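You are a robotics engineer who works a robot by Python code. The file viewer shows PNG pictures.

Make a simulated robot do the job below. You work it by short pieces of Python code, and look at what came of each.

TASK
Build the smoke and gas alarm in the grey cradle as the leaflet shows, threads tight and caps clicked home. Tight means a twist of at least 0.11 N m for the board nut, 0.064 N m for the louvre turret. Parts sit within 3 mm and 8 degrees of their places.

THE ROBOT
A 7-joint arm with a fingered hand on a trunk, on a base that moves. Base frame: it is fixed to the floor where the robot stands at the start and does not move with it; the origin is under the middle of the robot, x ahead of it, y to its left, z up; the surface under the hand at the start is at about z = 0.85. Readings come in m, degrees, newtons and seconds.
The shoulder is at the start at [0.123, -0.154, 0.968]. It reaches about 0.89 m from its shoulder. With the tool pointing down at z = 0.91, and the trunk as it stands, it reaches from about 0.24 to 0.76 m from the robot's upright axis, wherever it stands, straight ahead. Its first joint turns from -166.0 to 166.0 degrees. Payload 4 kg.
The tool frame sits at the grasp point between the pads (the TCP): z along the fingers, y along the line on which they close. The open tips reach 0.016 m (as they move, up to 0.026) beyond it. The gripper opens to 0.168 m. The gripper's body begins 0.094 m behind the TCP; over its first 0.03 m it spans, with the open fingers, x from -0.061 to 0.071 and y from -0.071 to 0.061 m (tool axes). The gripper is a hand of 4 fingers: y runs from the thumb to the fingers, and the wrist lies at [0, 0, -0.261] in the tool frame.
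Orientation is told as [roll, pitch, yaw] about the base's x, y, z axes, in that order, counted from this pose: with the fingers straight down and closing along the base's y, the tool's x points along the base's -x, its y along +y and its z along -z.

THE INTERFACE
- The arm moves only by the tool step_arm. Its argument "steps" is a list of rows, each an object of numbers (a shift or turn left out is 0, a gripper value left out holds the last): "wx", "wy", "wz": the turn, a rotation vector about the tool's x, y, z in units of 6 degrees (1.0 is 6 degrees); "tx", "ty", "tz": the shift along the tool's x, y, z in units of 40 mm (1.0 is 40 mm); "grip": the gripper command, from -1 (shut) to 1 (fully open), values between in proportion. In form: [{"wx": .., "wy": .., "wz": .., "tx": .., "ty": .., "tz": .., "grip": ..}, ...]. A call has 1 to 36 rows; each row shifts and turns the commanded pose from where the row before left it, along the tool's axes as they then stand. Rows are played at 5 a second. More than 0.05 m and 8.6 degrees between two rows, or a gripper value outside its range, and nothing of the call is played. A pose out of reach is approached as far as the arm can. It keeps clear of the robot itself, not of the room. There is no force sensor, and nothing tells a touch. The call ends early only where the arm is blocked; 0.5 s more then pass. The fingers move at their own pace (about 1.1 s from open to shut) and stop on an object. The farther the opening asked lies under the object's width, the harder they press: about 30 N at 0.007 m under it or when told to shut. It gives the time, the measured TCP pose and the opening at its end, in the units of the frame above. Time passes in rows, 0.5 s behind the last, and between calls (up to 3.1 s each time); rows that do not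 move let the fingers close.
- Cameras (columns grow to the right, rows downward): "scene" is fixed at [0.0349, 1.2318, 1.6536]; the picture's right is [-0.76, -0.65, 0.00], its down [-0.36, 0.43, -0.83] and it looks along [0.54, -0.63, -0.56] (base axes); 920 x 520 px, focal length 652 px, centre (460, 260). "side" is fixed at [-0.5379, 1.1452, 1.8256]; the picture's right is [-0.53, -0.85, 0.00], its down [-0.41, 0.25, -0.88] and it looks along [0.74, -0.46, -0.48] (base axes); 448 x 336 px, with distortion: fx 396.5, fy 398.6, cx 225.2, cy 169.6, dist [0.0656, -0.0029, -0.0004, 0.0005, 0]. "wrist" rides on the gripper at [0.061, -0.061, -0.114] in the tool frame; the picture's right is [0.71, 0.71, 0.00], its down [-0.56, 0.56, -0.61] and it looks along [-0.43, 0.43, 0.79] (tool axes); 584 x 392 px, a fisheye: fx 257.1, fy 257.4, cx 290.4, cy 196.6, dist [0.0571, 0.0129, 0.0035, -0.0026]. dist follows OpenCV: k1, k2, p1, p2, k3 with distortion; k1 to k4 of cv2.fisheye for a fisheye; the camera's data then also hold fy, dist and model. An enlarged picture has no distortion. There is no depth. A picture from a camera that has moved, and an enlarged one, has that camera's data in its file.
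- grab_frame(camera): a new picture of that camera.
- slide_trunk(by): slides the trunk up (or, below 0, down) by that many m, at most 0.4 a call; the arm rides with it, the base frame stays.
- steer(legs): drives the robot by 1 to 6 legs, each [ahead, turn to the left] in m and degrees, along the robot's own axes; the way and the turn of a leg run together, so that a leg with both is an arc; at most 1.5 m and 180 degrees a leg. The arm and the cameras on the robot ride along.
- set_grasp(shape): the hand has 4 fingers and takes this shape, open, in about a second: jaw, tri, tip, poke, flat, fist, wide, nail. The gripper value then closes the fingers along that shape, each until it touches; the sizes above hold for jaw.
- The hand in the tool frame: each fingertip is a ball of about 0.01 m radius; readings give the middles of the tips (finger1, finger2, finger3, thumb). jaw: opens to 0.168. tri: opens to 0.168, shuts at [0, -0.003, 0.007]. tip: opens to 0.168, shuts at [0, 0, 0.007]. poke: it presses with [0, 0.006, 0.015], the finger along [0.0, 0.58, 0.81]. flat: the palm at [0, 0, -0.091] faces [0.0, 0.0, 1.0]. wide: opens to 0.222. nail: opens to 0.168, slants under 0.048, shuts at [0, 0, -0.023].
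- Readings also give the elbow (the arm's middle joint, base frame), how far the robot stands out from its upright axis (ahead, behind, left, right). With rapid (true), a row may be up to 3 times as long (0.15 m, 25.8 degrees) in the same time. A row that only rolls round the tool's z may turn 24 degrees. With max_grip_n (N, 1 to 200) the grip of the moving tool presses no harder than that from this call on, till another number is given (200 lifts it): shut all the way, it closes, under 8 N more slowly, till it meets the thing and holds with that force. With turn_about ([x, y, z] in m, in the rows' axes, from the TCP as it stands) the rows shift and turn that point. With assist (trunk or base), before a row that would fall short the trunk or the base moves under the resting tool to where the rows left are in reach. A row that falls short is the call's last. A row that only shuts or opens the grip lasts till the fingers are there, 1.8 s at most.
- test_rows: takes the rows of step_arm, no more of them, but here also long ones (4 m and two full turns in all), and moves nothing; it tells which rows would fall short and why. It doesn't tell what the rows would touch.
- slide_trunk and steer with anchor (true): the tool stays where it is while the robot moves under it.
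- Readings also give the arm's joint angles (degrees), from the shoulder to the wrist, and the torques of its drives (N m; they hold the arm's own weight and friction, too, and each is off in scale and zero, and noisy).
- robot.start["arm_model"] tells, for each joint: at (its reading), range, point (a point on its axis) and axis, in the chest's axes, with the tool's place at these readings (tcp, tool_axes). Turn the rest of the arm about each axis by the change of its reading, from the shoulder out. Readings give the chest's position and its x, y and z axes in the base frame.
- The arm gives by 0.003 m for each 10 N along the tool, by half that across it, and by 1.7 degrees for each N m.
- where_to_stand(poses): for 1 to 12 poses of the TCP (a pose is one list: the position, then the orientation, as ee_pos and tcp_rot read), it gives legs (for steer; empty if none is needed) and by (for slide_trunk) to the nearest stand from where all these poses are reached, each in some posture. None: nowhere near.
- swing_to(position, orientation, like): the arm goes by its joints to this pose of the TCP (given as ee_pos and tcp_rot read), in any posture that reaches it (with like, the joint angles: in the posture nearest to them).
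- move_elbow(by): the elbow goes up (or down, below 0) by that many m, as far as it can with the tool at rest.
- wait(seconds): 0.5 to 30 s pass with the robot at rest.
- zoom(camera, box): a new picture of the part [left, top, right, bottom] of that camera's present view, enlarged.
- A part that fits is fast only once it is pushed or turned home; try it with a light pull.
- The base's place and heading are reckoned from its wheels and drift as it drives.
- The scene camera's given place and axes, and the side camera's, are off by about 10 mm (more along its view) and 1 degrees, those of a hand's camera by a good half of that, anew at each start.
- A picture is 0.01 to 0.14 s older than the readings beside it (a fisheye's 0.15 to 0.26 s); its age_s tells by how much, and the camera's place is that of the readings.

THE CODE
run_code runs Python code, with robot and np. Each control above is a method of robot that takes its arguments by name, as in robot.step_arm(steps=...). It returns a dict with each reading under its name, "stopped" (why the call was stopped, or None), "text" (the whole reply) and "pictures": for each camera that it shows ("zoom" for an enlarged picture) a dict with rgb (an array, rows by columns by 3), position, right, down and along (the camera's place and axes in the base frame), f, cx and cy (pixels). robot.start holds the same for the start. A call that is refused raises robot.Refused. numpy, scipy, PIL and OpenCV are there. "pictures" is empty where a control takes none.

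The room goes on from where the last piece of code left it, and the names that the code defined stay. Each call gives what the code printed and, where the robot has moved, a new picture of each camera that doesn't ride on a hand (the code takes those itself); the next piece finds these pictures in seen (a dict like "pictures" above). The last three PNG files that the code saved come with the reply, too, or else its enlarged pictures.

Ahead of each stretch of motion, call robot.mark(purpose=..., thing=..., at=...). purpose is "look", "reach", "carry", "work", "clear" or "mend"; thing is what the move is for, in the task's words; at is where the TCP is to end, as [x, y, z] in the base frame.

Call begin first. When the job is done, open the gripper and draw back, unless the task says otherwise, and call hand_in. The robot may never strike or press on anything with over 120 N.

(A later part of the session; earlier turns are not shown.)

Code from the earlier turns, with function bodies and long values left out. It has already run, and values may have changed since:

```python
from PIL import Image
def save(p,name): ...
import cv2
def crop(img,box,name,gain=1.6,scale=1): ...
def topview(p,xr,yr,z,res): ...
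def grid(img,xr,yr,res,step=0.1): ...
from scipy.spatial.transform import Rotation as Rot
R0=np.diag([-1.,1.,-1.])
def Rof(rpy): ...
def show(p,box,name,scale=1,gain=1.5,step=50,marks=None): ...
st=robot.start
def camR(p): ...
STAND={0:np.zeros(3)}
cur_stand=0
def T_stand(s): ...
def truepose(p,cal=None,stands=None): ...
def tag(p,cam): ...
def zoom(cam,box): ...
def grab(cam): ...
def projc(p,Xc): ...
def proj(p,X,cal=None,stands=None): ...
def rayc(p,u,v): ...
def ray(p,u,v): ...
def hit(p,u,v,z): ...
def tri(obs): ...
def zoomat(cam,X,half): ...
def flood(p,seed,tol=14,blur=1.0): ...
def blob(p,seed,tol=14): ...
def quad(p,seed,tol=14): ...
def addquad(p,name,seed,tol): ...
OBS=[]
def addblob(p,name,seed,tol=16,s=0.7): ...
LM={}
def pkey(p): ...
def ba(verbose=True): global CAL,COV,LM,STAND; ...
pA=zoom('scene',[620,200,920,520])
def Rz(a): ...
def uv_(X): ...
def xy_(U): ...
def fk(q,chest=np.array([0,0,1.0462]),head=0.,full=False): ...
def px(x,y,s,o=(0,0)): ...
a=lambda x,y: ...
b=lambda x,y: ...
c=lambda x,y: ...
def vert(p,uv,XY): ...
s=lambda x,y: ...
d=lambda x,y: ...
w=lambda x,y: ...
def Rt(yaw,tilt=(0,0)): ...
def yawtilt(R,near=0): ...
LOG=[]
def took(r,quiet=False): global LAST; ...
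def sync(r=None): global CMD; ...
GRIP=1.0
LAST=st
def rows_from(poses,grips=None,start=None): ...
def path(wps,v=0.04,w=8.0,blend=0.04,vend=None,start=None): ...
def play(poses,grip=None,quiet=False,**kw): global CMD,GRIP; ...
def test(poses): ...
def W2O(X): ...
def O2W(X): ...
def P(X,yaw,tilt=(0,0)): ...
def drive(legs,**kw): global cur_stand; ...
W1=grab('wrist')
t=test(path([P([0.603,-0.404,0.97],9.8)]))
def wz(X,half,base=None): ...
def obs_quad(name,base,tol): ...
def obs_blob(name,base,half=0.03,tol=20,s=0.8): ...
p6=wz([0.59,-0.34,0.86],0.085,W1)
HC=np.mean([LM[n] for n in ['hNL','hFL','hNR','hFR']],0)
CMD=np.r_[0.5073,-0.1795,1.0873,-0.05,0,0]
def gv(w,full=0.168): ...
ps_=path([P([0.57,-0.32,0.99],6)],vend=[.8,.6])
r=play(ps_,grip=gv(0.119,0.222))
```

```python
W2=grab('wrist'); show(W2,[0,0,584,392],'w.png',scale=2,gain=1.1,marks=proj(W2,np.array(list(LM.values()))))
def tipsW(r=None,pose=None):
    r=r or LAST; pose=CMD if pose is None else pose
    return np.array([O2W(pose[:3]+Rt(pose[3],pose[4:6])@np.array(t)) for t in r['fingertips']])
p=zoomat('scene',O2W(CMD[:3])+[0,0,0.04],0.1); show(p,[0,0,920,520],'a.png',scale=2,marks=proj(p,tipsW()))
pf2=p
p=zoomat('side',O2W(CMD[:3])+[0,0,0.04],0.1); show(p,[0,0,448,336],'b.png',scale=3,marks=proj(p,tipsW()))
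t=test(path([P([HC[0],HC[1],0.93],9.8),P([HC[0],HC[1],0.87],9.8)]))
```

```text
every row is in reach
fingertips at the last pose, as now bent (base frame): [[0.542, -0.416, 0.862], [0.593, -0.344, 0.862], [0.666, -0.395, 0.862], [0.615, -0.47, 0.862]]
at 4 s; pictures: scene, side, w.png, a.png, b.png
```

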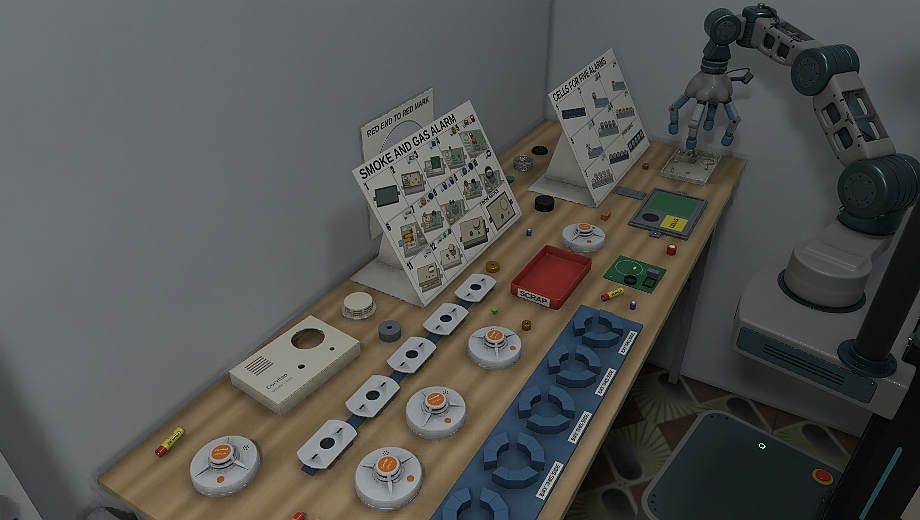

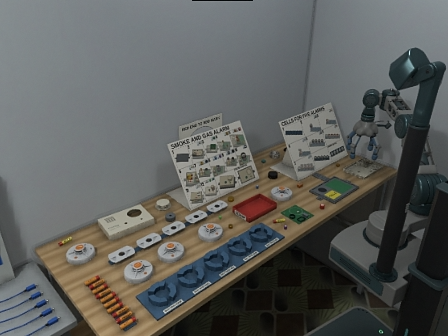

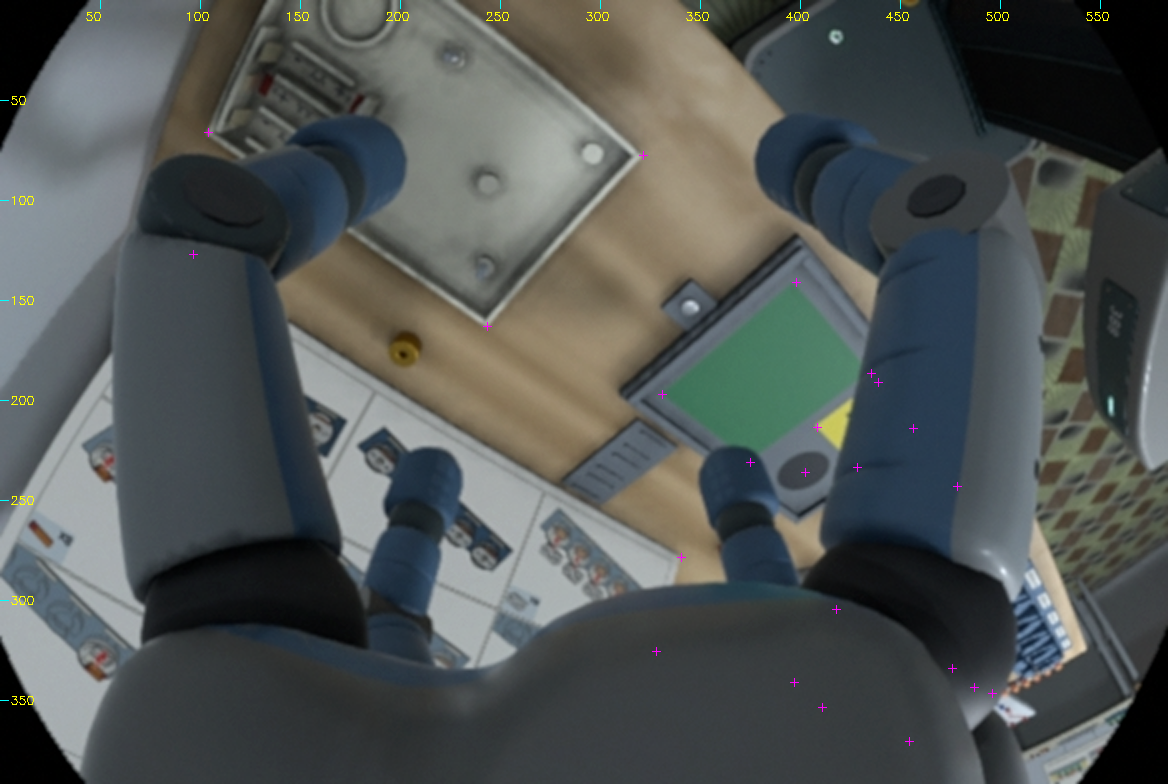

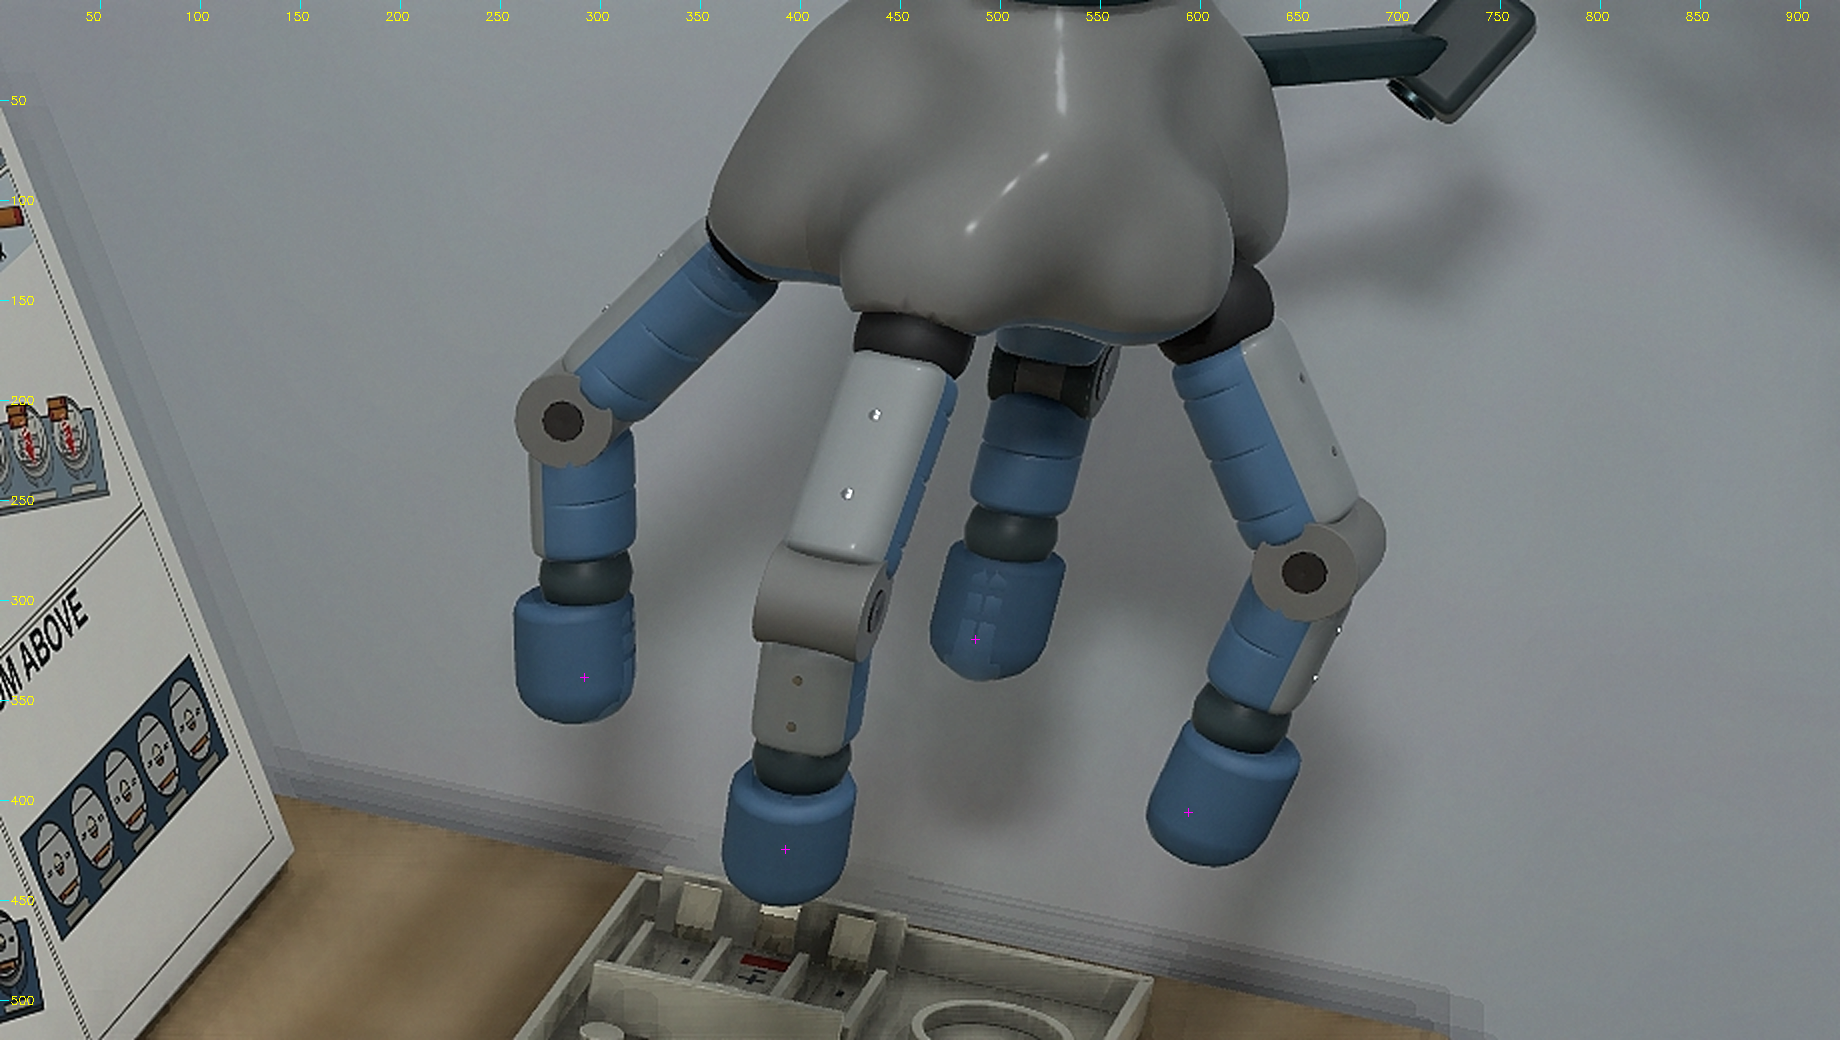

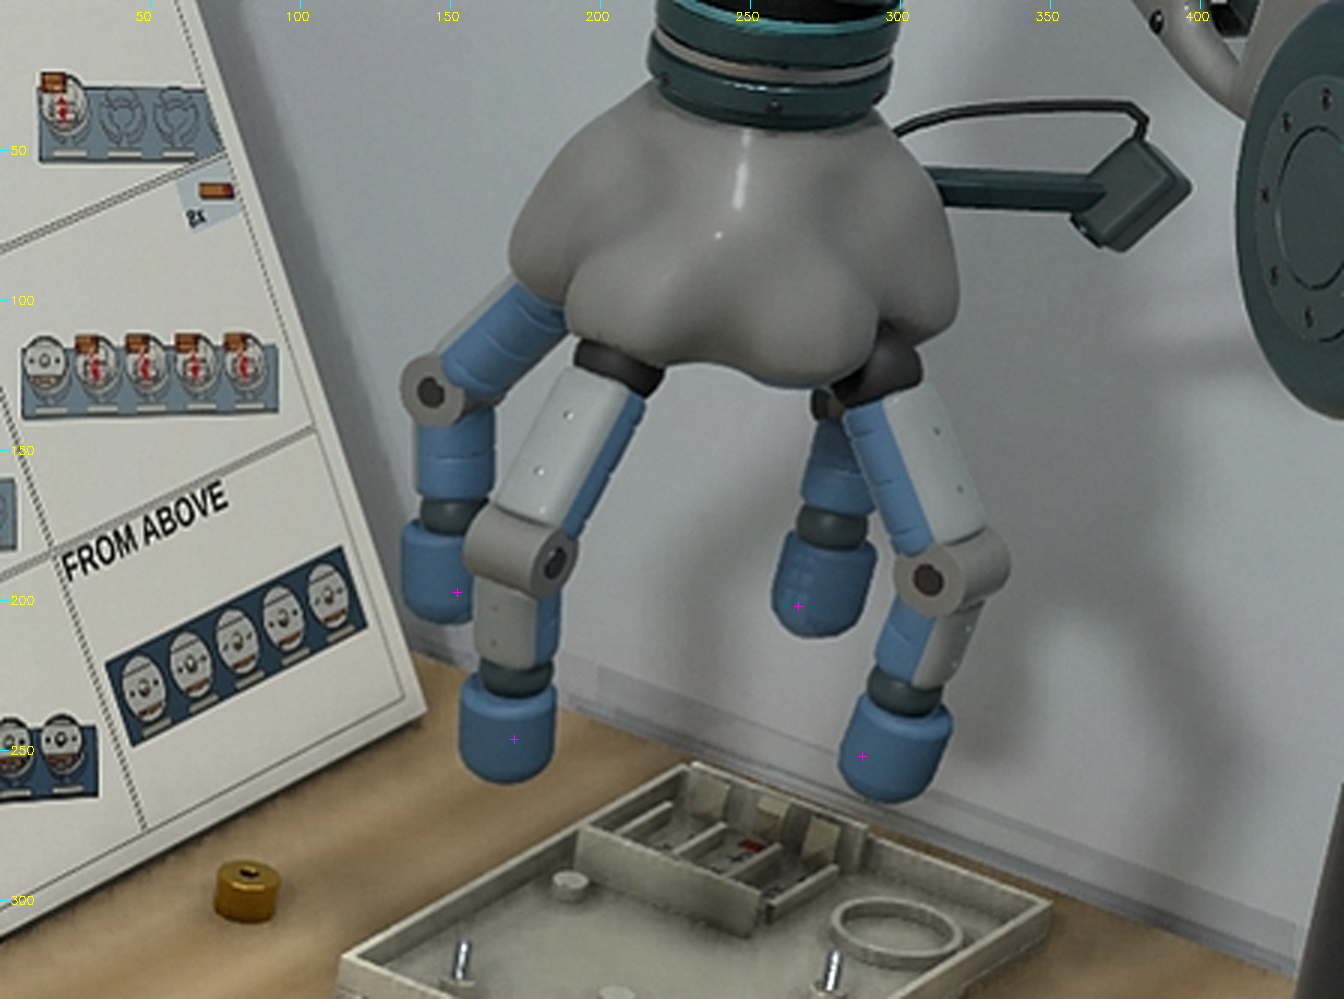

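```python
def sheet(names,base,half=0.008,name='sheet.png',pts=None,T=360,gain=1.3):
    global SH
    SH={}; ims=[]
    for n in names:
        X=pts[n] if pts and n in pts else LM[n]
        p=wz(X,half,base) if base['cam']=='wrist' else zoomat(base['cam'],X,half)
        u=proj(p,X); o,R=truepose(p); hp=half*p['f']/((X-o)@R[:,2]); s=T/2/hp
        A=np.array([[s,0,T/2-u[0]*s],[0,s,T/2-u[1]*s]]); im=cv2.warpAffine(p['rgb'],A,(T,T),flags=cv2.INTER_CUBIC)
        im=np.clip(im.astype(float)*gain*min(2,110/max(im.mean(),1)),0,255).astype(np.uint8).copy()
        cv2.drawMarker(im,(T//2,T//2),(255,0,255),cv2.MARKER_CROSS,11,1); cv2.putText(im,n,(4,16),0,.6,(255,255,0),1); cv2.rectangle(im,(0,0),(T-1,T-1),(0,0,0),1)
        SH[n]=(p,u,s,len(ims),T); ims.append(im)
    while len(ims)%4: ims.append(ims[0]*0)
    Image.fromarray(np.vstack([np.hstack(ims[i:i+4]) for i in range(0,len(ims),4)])).save(name)
def shpx(n,x,y):
    p,u,s,i,T=SH[n]; return p,u+(np.array([x-(i%4)*T,y-(i//4)*T])-T/2)/s
def shobs(n,x,y,sg=1.0):
    p,u=shpx(n,x,y); OBS.append((n,p,u,sg))
LM['N1']=hit(p6,576/2,1118/2,0.8663)
sheet(['hNL','hFL','hFR','gFR','gNR','N1','L2BL','yFR'],W2,name='s2.png'); SH2=SH
robot.mark(purpose='reach',thing='alarm base housing',at=[HC[0],HC[1],0.87])
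r=play(path([P([HC[0],HC[1],0.93],9.8),P([HC[0],HC[1],0.895],9.8)],blend=0.03),grip=gv(0.2,0.222)); print(r['fingertips'])
W3=grab('wrist'); show(W3,[0,0,584,392],'w.png',scale=2,gain=1.1,marks=proj(W3,np.array(list(LM.values()))))
p=zoomat('scene',HC+[0,0,0.02],0.08); show(p,[0,0,920,520],'a.png',scale=2,marks=proj(p,tipsW()))
```

```text
t 5.9 stopped None ee [0.6033, -0.4054, 0.8939] [-0.2, 0.1, 9.6] w 0.2007 
 q [90.0, -54.0, 66.5, 23.3, -64.9, 90.2, -70.8] tau [0.42, -0.28, -18.27, -5.64, -0.05, -0.03, 0.01] chest [0.1005, -0.0008, 1.0459]
 meas-cmd mm [-0.8 -0.3 -1.1] deg [-0.14 -0.21  0.07]
[[0.1084, 0.0009, -0.0036], [0.0006, 0.1096, -0.0022], [-0.1086, -0.0004, -0.0036], [-0.0004, -0.1095, -0.0045]]
at 6 s; pictures: scene, side, s2.png, w.png, a.png
```

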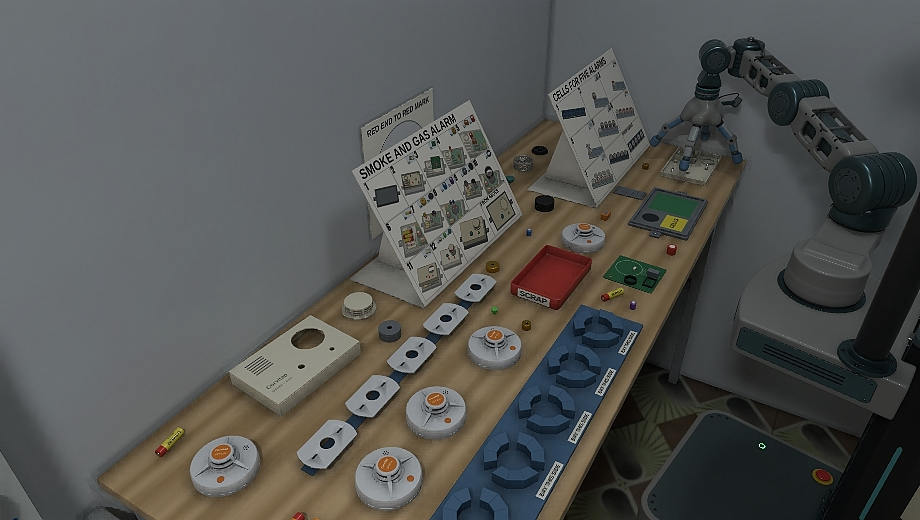

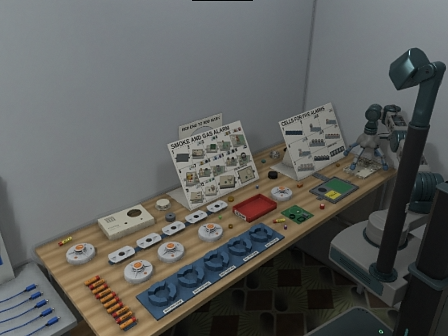

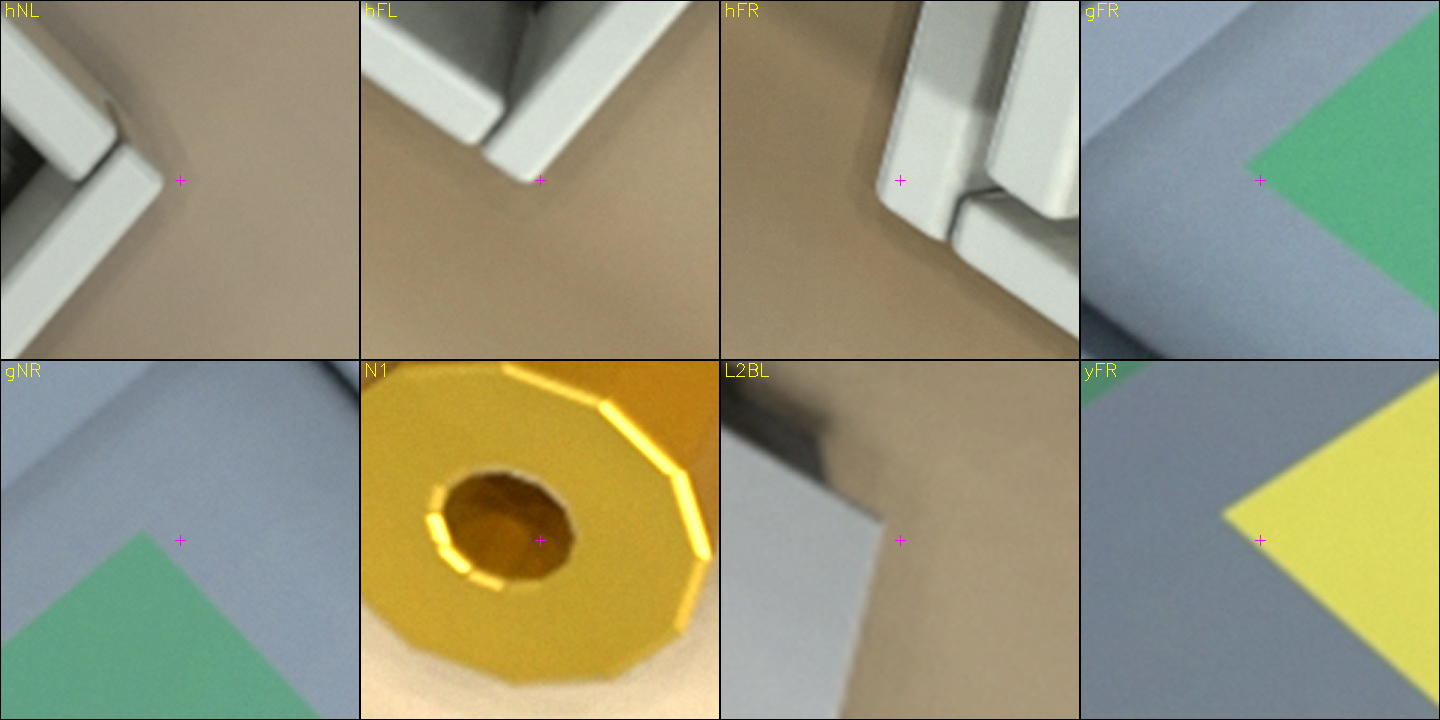

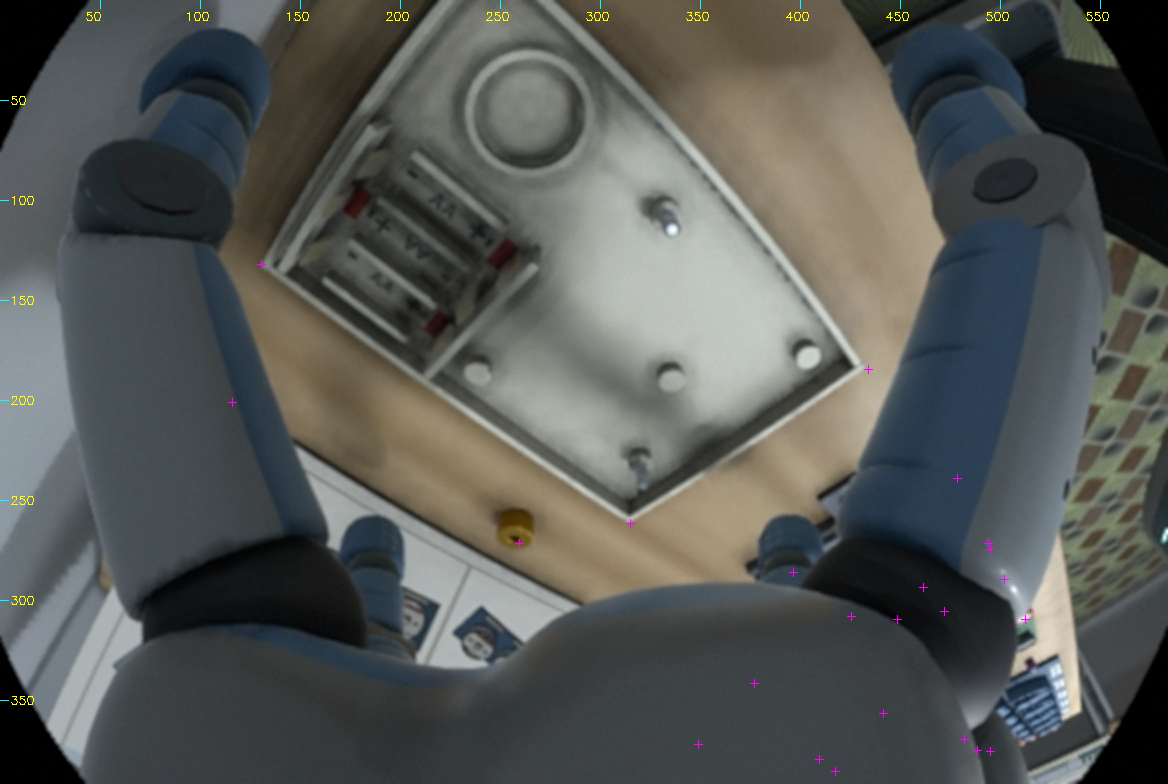

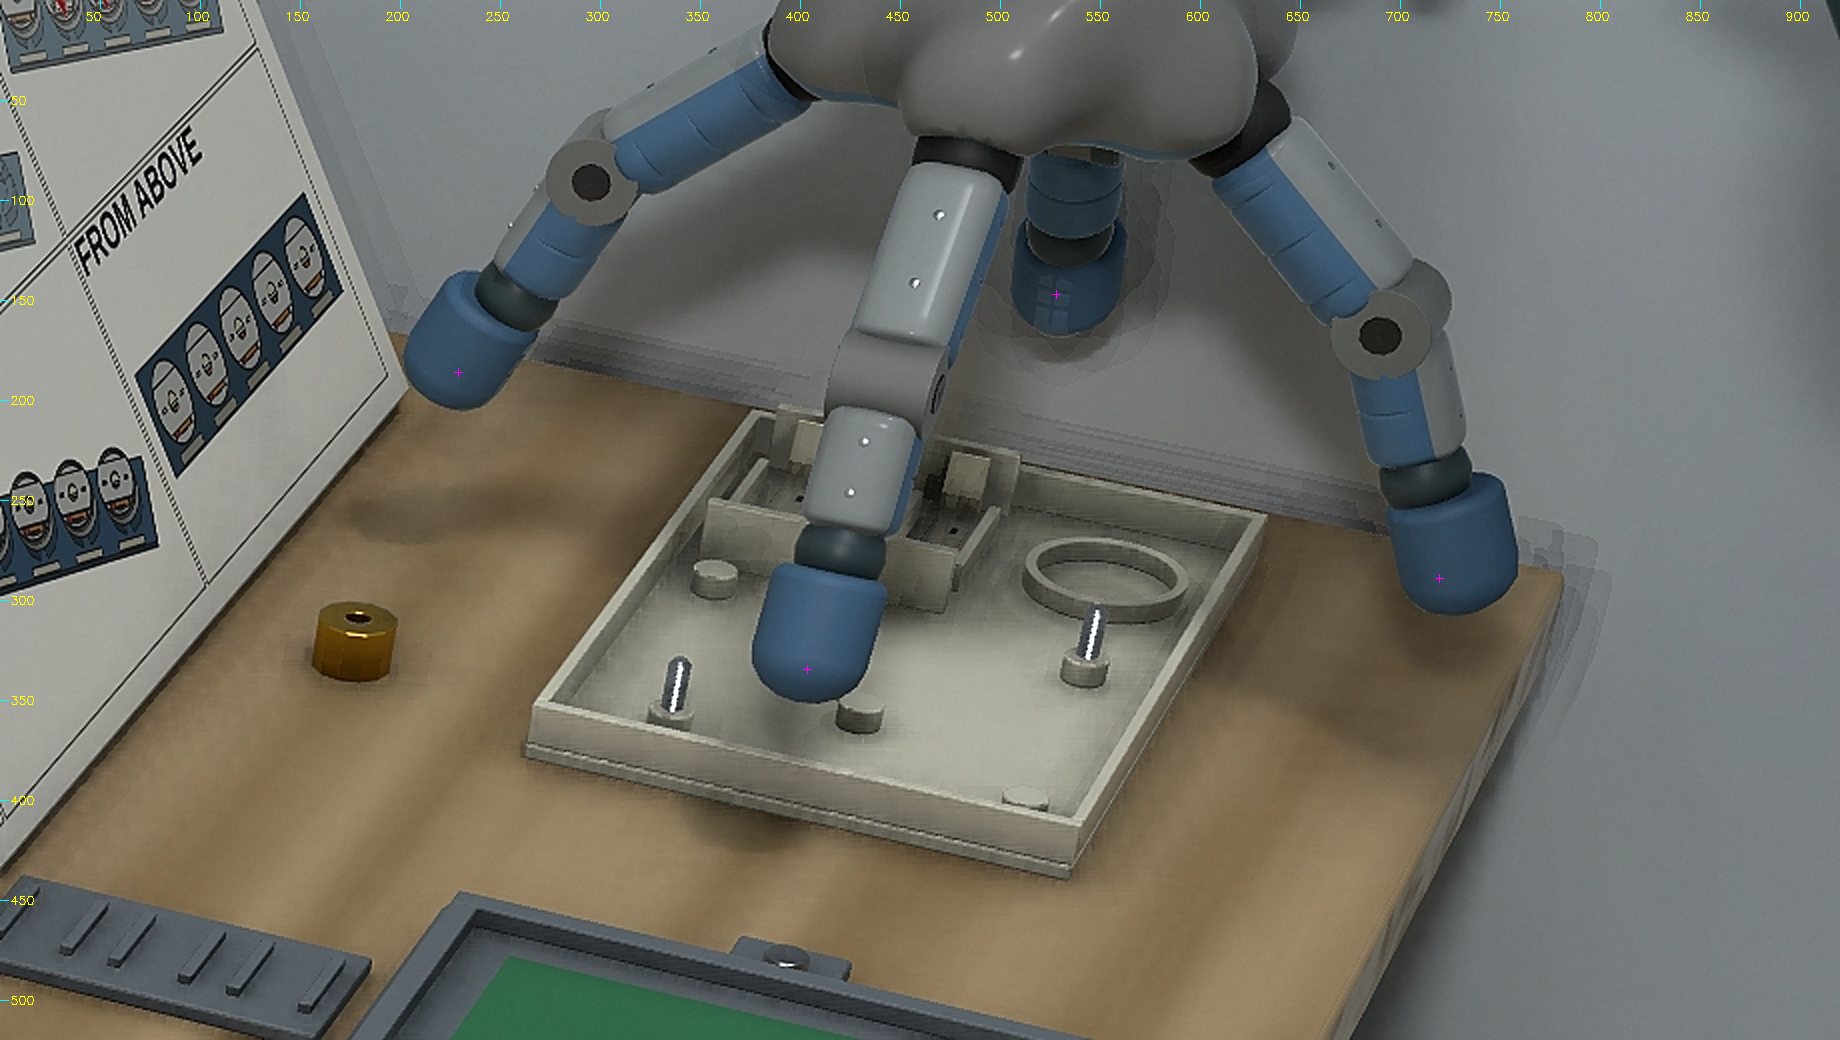

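```python
SH=SH2
for n,xy in dict(hNL=(167,183),hFL=(529,186),hFR=(875,198),gFR=(1243,167),gNR=(142,529),N1=(506,527),L2BL=(885,524),yFR=(1221,514)).items(): shobs(n,*xy,sg=1.2 if n[0]!='L' else 2)
OBS.append(('N1',p6,px(576,1118,2),1.)); OBS.append(('hFL',p6,px(745,1017,2),1.))
ba()
sheet(['hNL','hFL','hFR','N1'],W3)
p=wz([0.645,-0.44,0.86],0.05,W3); show(p,[0,0,584,584],'a.png',scale=2,gain=1.3); pbay=p
```

```text
scene [ 8.3 -1.3  0. ] [-0.37 -0.46  0.41] +- [4.3 2.6 5.6] [0.09 0.14 0.13]
side [-0.4 -0.7  6. ] [0.19 0.36 0.28] +- [4.7 2.9 6.5] [0.1  0.15 0.12]
wrist [-1.6  4.9  5.3] [ 0.11 -0.18  0.05] +- [2.2 1.8 1. ] [0.15 0.16 0.15]
stand 1 [-1.1  1.4] -0.02
rms 0.4 bad []
known [-0.8 -0.2  0.5 -0.3  0.7 -0.1 -0.2  0.4 -1.1 -0.1  0.6  0.1 -0.2  0.3]
pose noise [[-0.05, 0.35, -0.27, 0.01, -0.02, -0.01], [-0.37, -0.3, 0.43, 0.02, -0.01, -0.07], [0.37, 0.08, -0.08, -0.03, 0.03, 0.08]]
at 6 s; pictures: sheet.png, a.png
```

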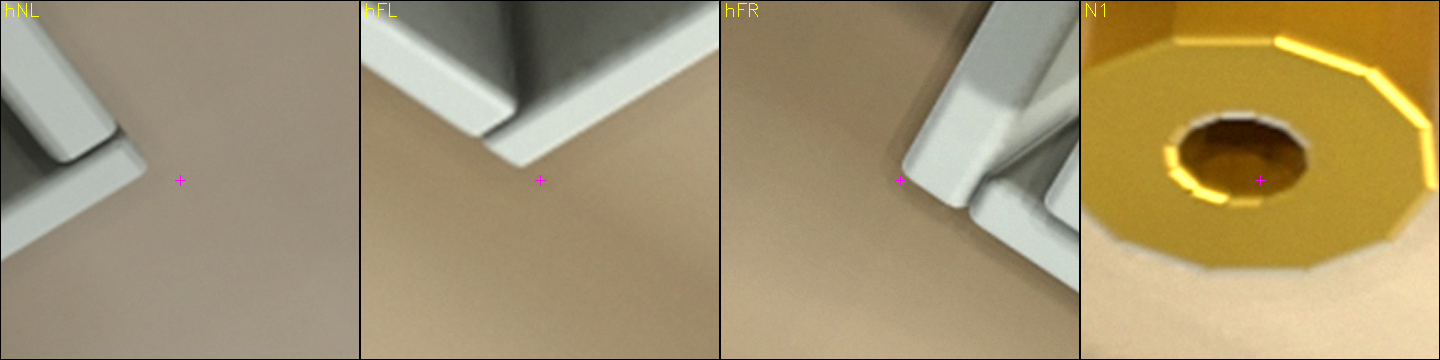

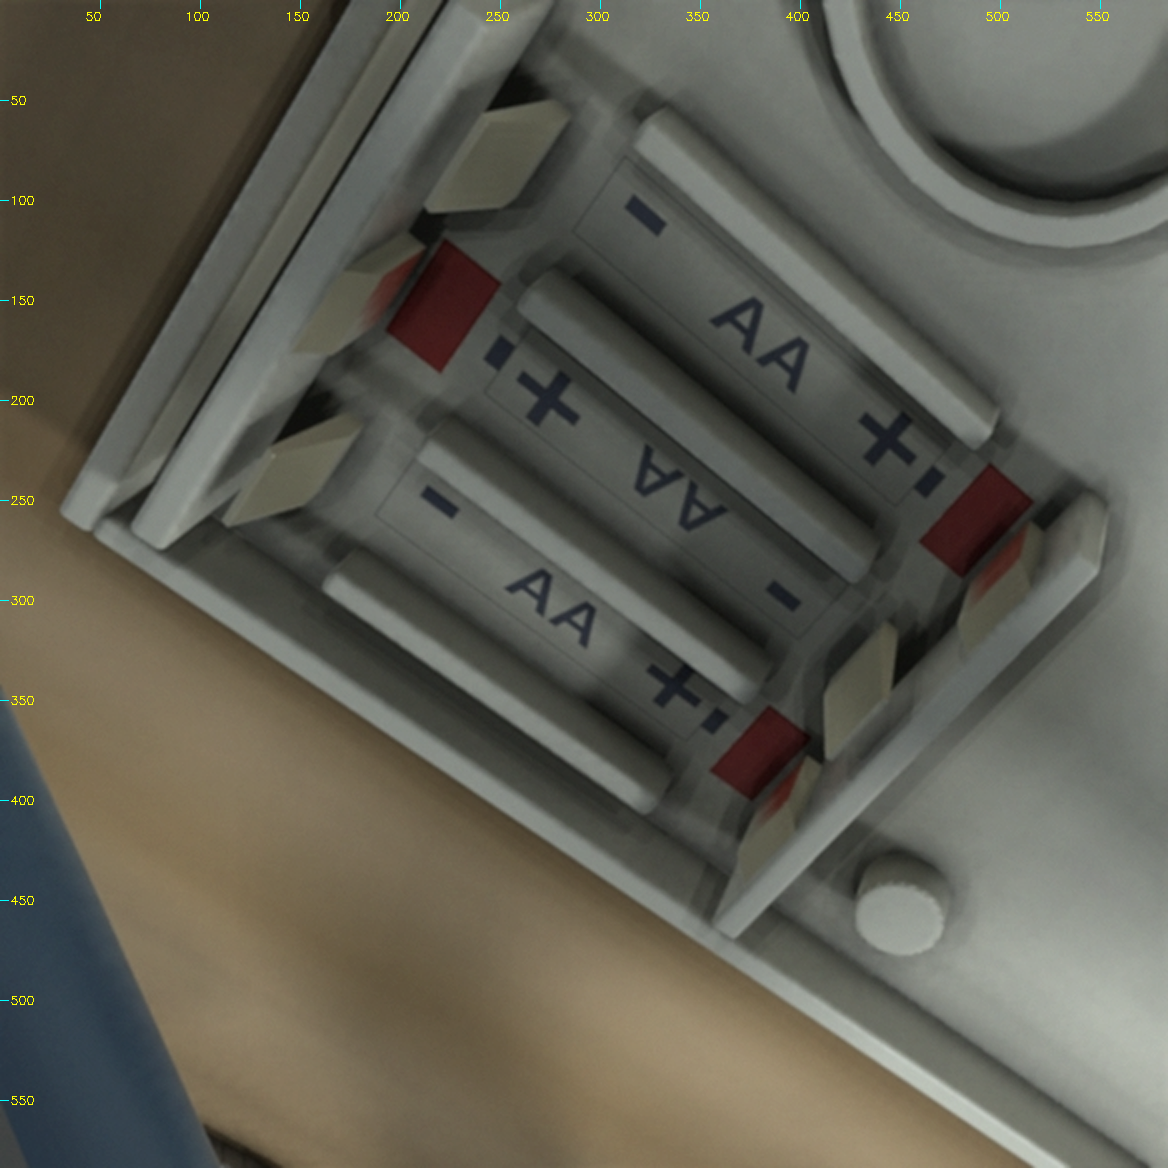

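```python
for n,xy in dict(hNL=(149,169),hFL=(521,169),hFR=(899,168),N1=(1240,158)).items(): shobs(n,*xy,sg=1.5)
def addquadz(p,name,seed,tol,z,sg=1.0):
    q=quad(p,seed,tol); X=np.array([uv_(hit(p,*u,z)) for u in q]); c=X.mean(0)
    for u,x in zip(q,X): OBS.append((name+('F' if x[0]>c[0] else 'N')+('L' if x[1]>c[1] else 'R'),p,u,sg))
    return X
for n,sd in dict(r1=(487,260),r2=(221,152),r3=(380,376)).items(): print(n,addquadz(pbay,n,sd,12,0.855).round(4).tolist())
ba()
HC=np.mean([LM[n] for n in ['hNL','hFL','hNR','hFR']],0); print(HC)
pp=path([P([HC[0],HC[1],0.897],99.8)],w=20); 
# roll-only rows
n=6; ys=CMD[3]+(99.8-np.degrees(STAND[1][2])-CMD[3])*np.cumsum([.5,1,1,1,1,.5])/5
pp=[np.r_[CMD[:3],y,0,0] for y in ys]
test(pp)
r=play(pp)
r=took(robot.set_grasp(shape='tip')); print(r['fingertips'])
W4=grab('wrist'); show(W4,[0,0,584,392],'w.png',scale=2,gain=1.1,marks=proj(W4,np.array(list(LM.values()))))
p=zoomat('scene',HC+[0,0,0.02],0.08); show(p,[0,0,920,520],'a.png',scale=2,marks=proj(p,tipsW()))
```

```text
r1 [[0.5272, -0.5327, 0.855], [0.5271, -0.5278, 0.855], [0.5368, -0.5243, 0.855], [0.5384, -0.5327, 0.855]]
r2 [[0.545, -0.5784, 0.855], [0.545, -0.5734, 0.855], [0.5556, -0.5735, 0.855], [0.5558, -0.5789, 0.855]]
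r3 [[0.5629, -0.5327, 0.855], [0.5629, -0.5273, 0.855], [0.5737, -0.5277, 0.855], [0.5736, -0.5325, 0.855]]
scene [ 8.8 -0.  -2.7] [-0.36 -0.51  0.36] +- [4.  2.4 4.7] [0.09 0.13 0.13]
side [-0.2 -0.1  2.8] [0.19 0.32 0.23] +- [4.4 2.8 5.4] [0.1  0.14 0.12]
wrist [-2.   5.4  4.8] [ 0.19 -0.1   0.02] +- [2.1 1.8 0.9] [0.13 0.14 0.13]
stand 1 [-0.9  1.1] -0.0
rms 0.4 bad []
known [-1.  -0.2  0.5 -0.4  0.9 -0.1 -0.1  0.5 -1.2 -0.1  0.7  0.  -0.   0.3]
pose noise [[-0.09, 0.37, -0.32, 0.0, -0.02, -0.0], [-0.34, -0.21, 0.64, 0.01, -0.02, -0.05], [0.09, -0.15, 0.21, -0.04, 0.02, 0.12], [0.27, 0.13, -0.44, 0.02, 0.01, -0.03]]
[ 0.60429766 -0.40438311  0.86481802]
every row is in reach
fingertips at the last pose, as now bent (base frame): [[0.622, -0.513, 0.899], [0.496, -0.424, 0.898], [0.585, -0.298, 0.899], [0.711, -0.387, 0.898]]
t 7.6 stopped None ee [0.6034, -0.4058, 0.8953] [0.1, -0.1, 100.2] w 0.2007 
 q [85.3, -47.8, 66.1, 24.0, -74.1, 90.0, -153.6] tau [0.08, -0.03, -18.13, -5.04, 0.09, -0.07, 0.04] chest [0.1026, 0.0005, 1.0465]
 meas-cmd mm [-0.7 -0.7  0.3] deg [0.4  0.08 0.12]
t 8.5 stopped None ee [0.6035, -0.4058, 0.8952] [0.1, -0.2, 99.8] w 0.1674 
 q [85.3, -47.8, 66.1, 24.1, -74.0, 90.0, -153.4] tau [0.38, 0.05, -17.85, -5.35, 0.0, -0.08, -0.01] chest [0.1028, 0.0005, 1.0465]
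[[0.1228, 0.0, -0.0125], [0.0, 0.0941, 0.0061], [-0.1237, 0.0, -0.0117], [0.0011, -0.0933, 0.0069]]
at 9 s; pictures: scene, side, w.png, a.png
```

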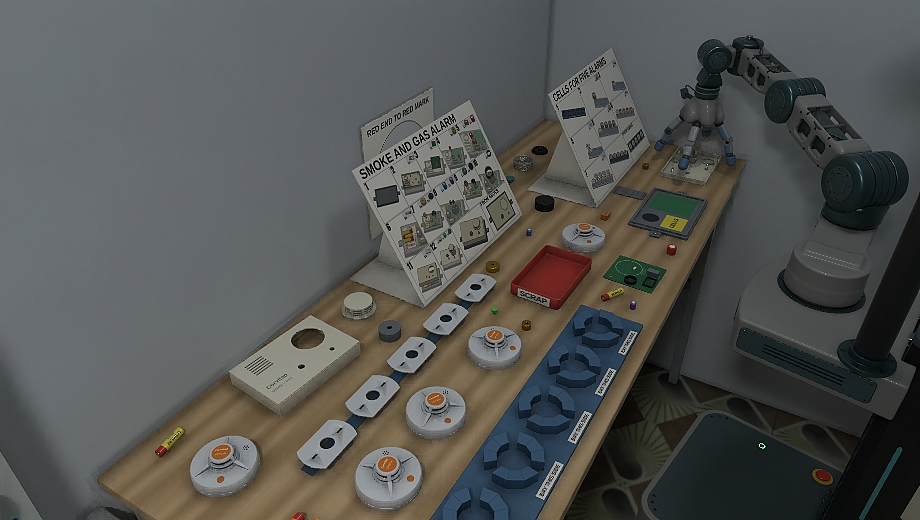

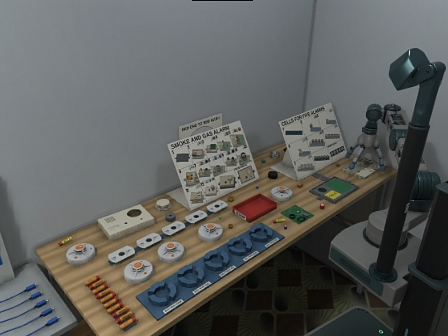

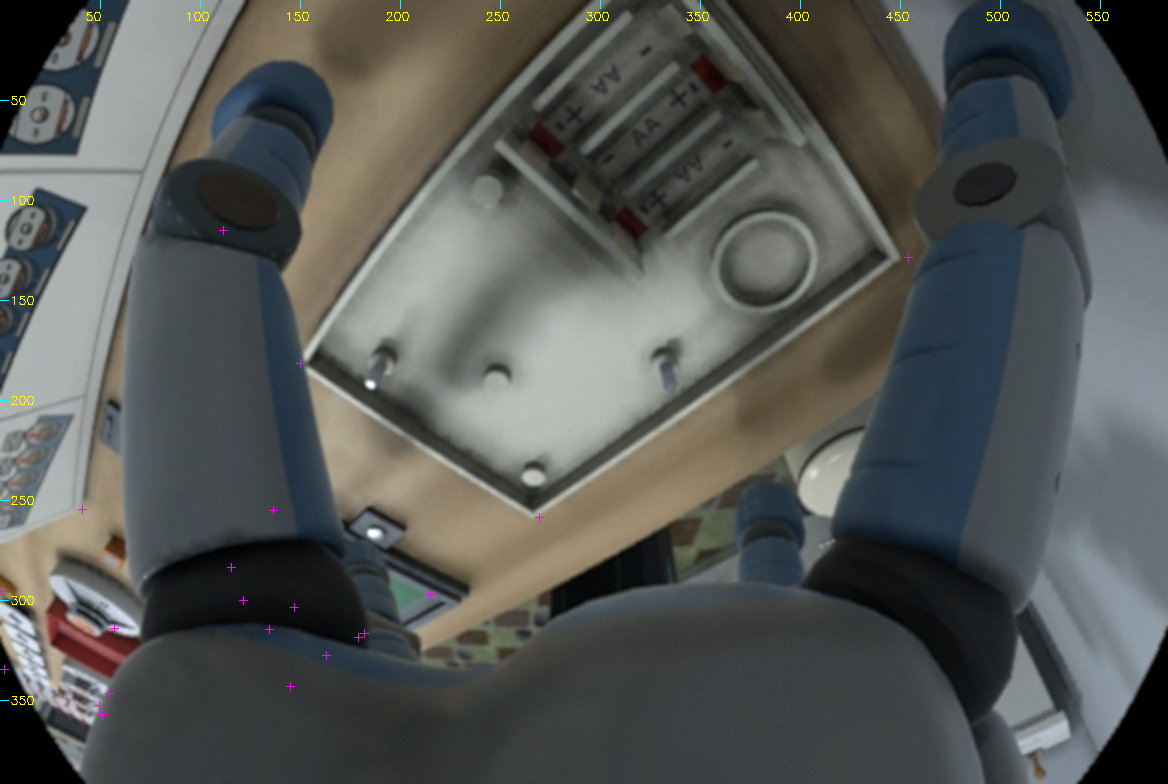

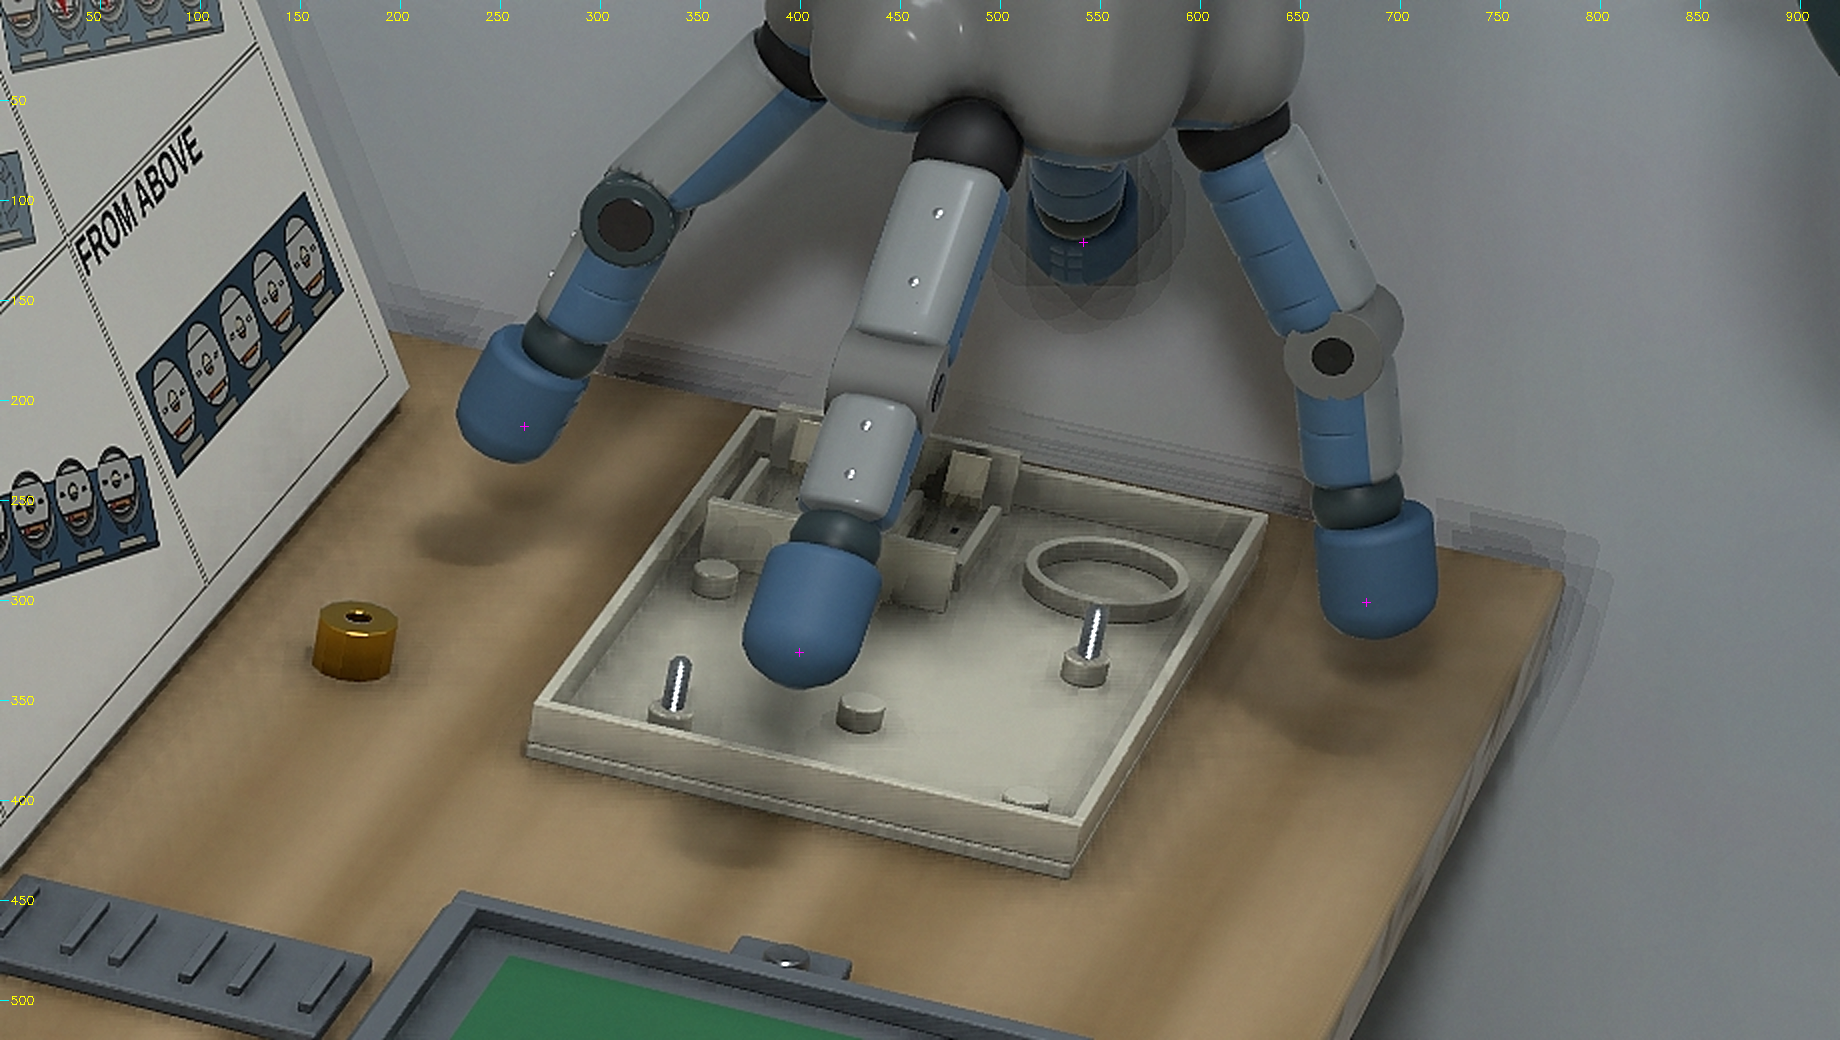

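```python
OBS=[o for o in OBS if o[0] not in ('r1FL',)]
for o in OBS:
    if o[0][:2] in('r1','r2','r3') and o[0] not in LM: LM[o[0]]=hit(o[1],*o[2],0.855)
sheet(['hNL','hFL','hNR','gNR','r2NL','r2FL','r2NR','r2FR','r3NR','r3FR','r1NR','r1FR'],W4,half=0.006)
```

```text
at 9 s; pictures: sheet.png
```

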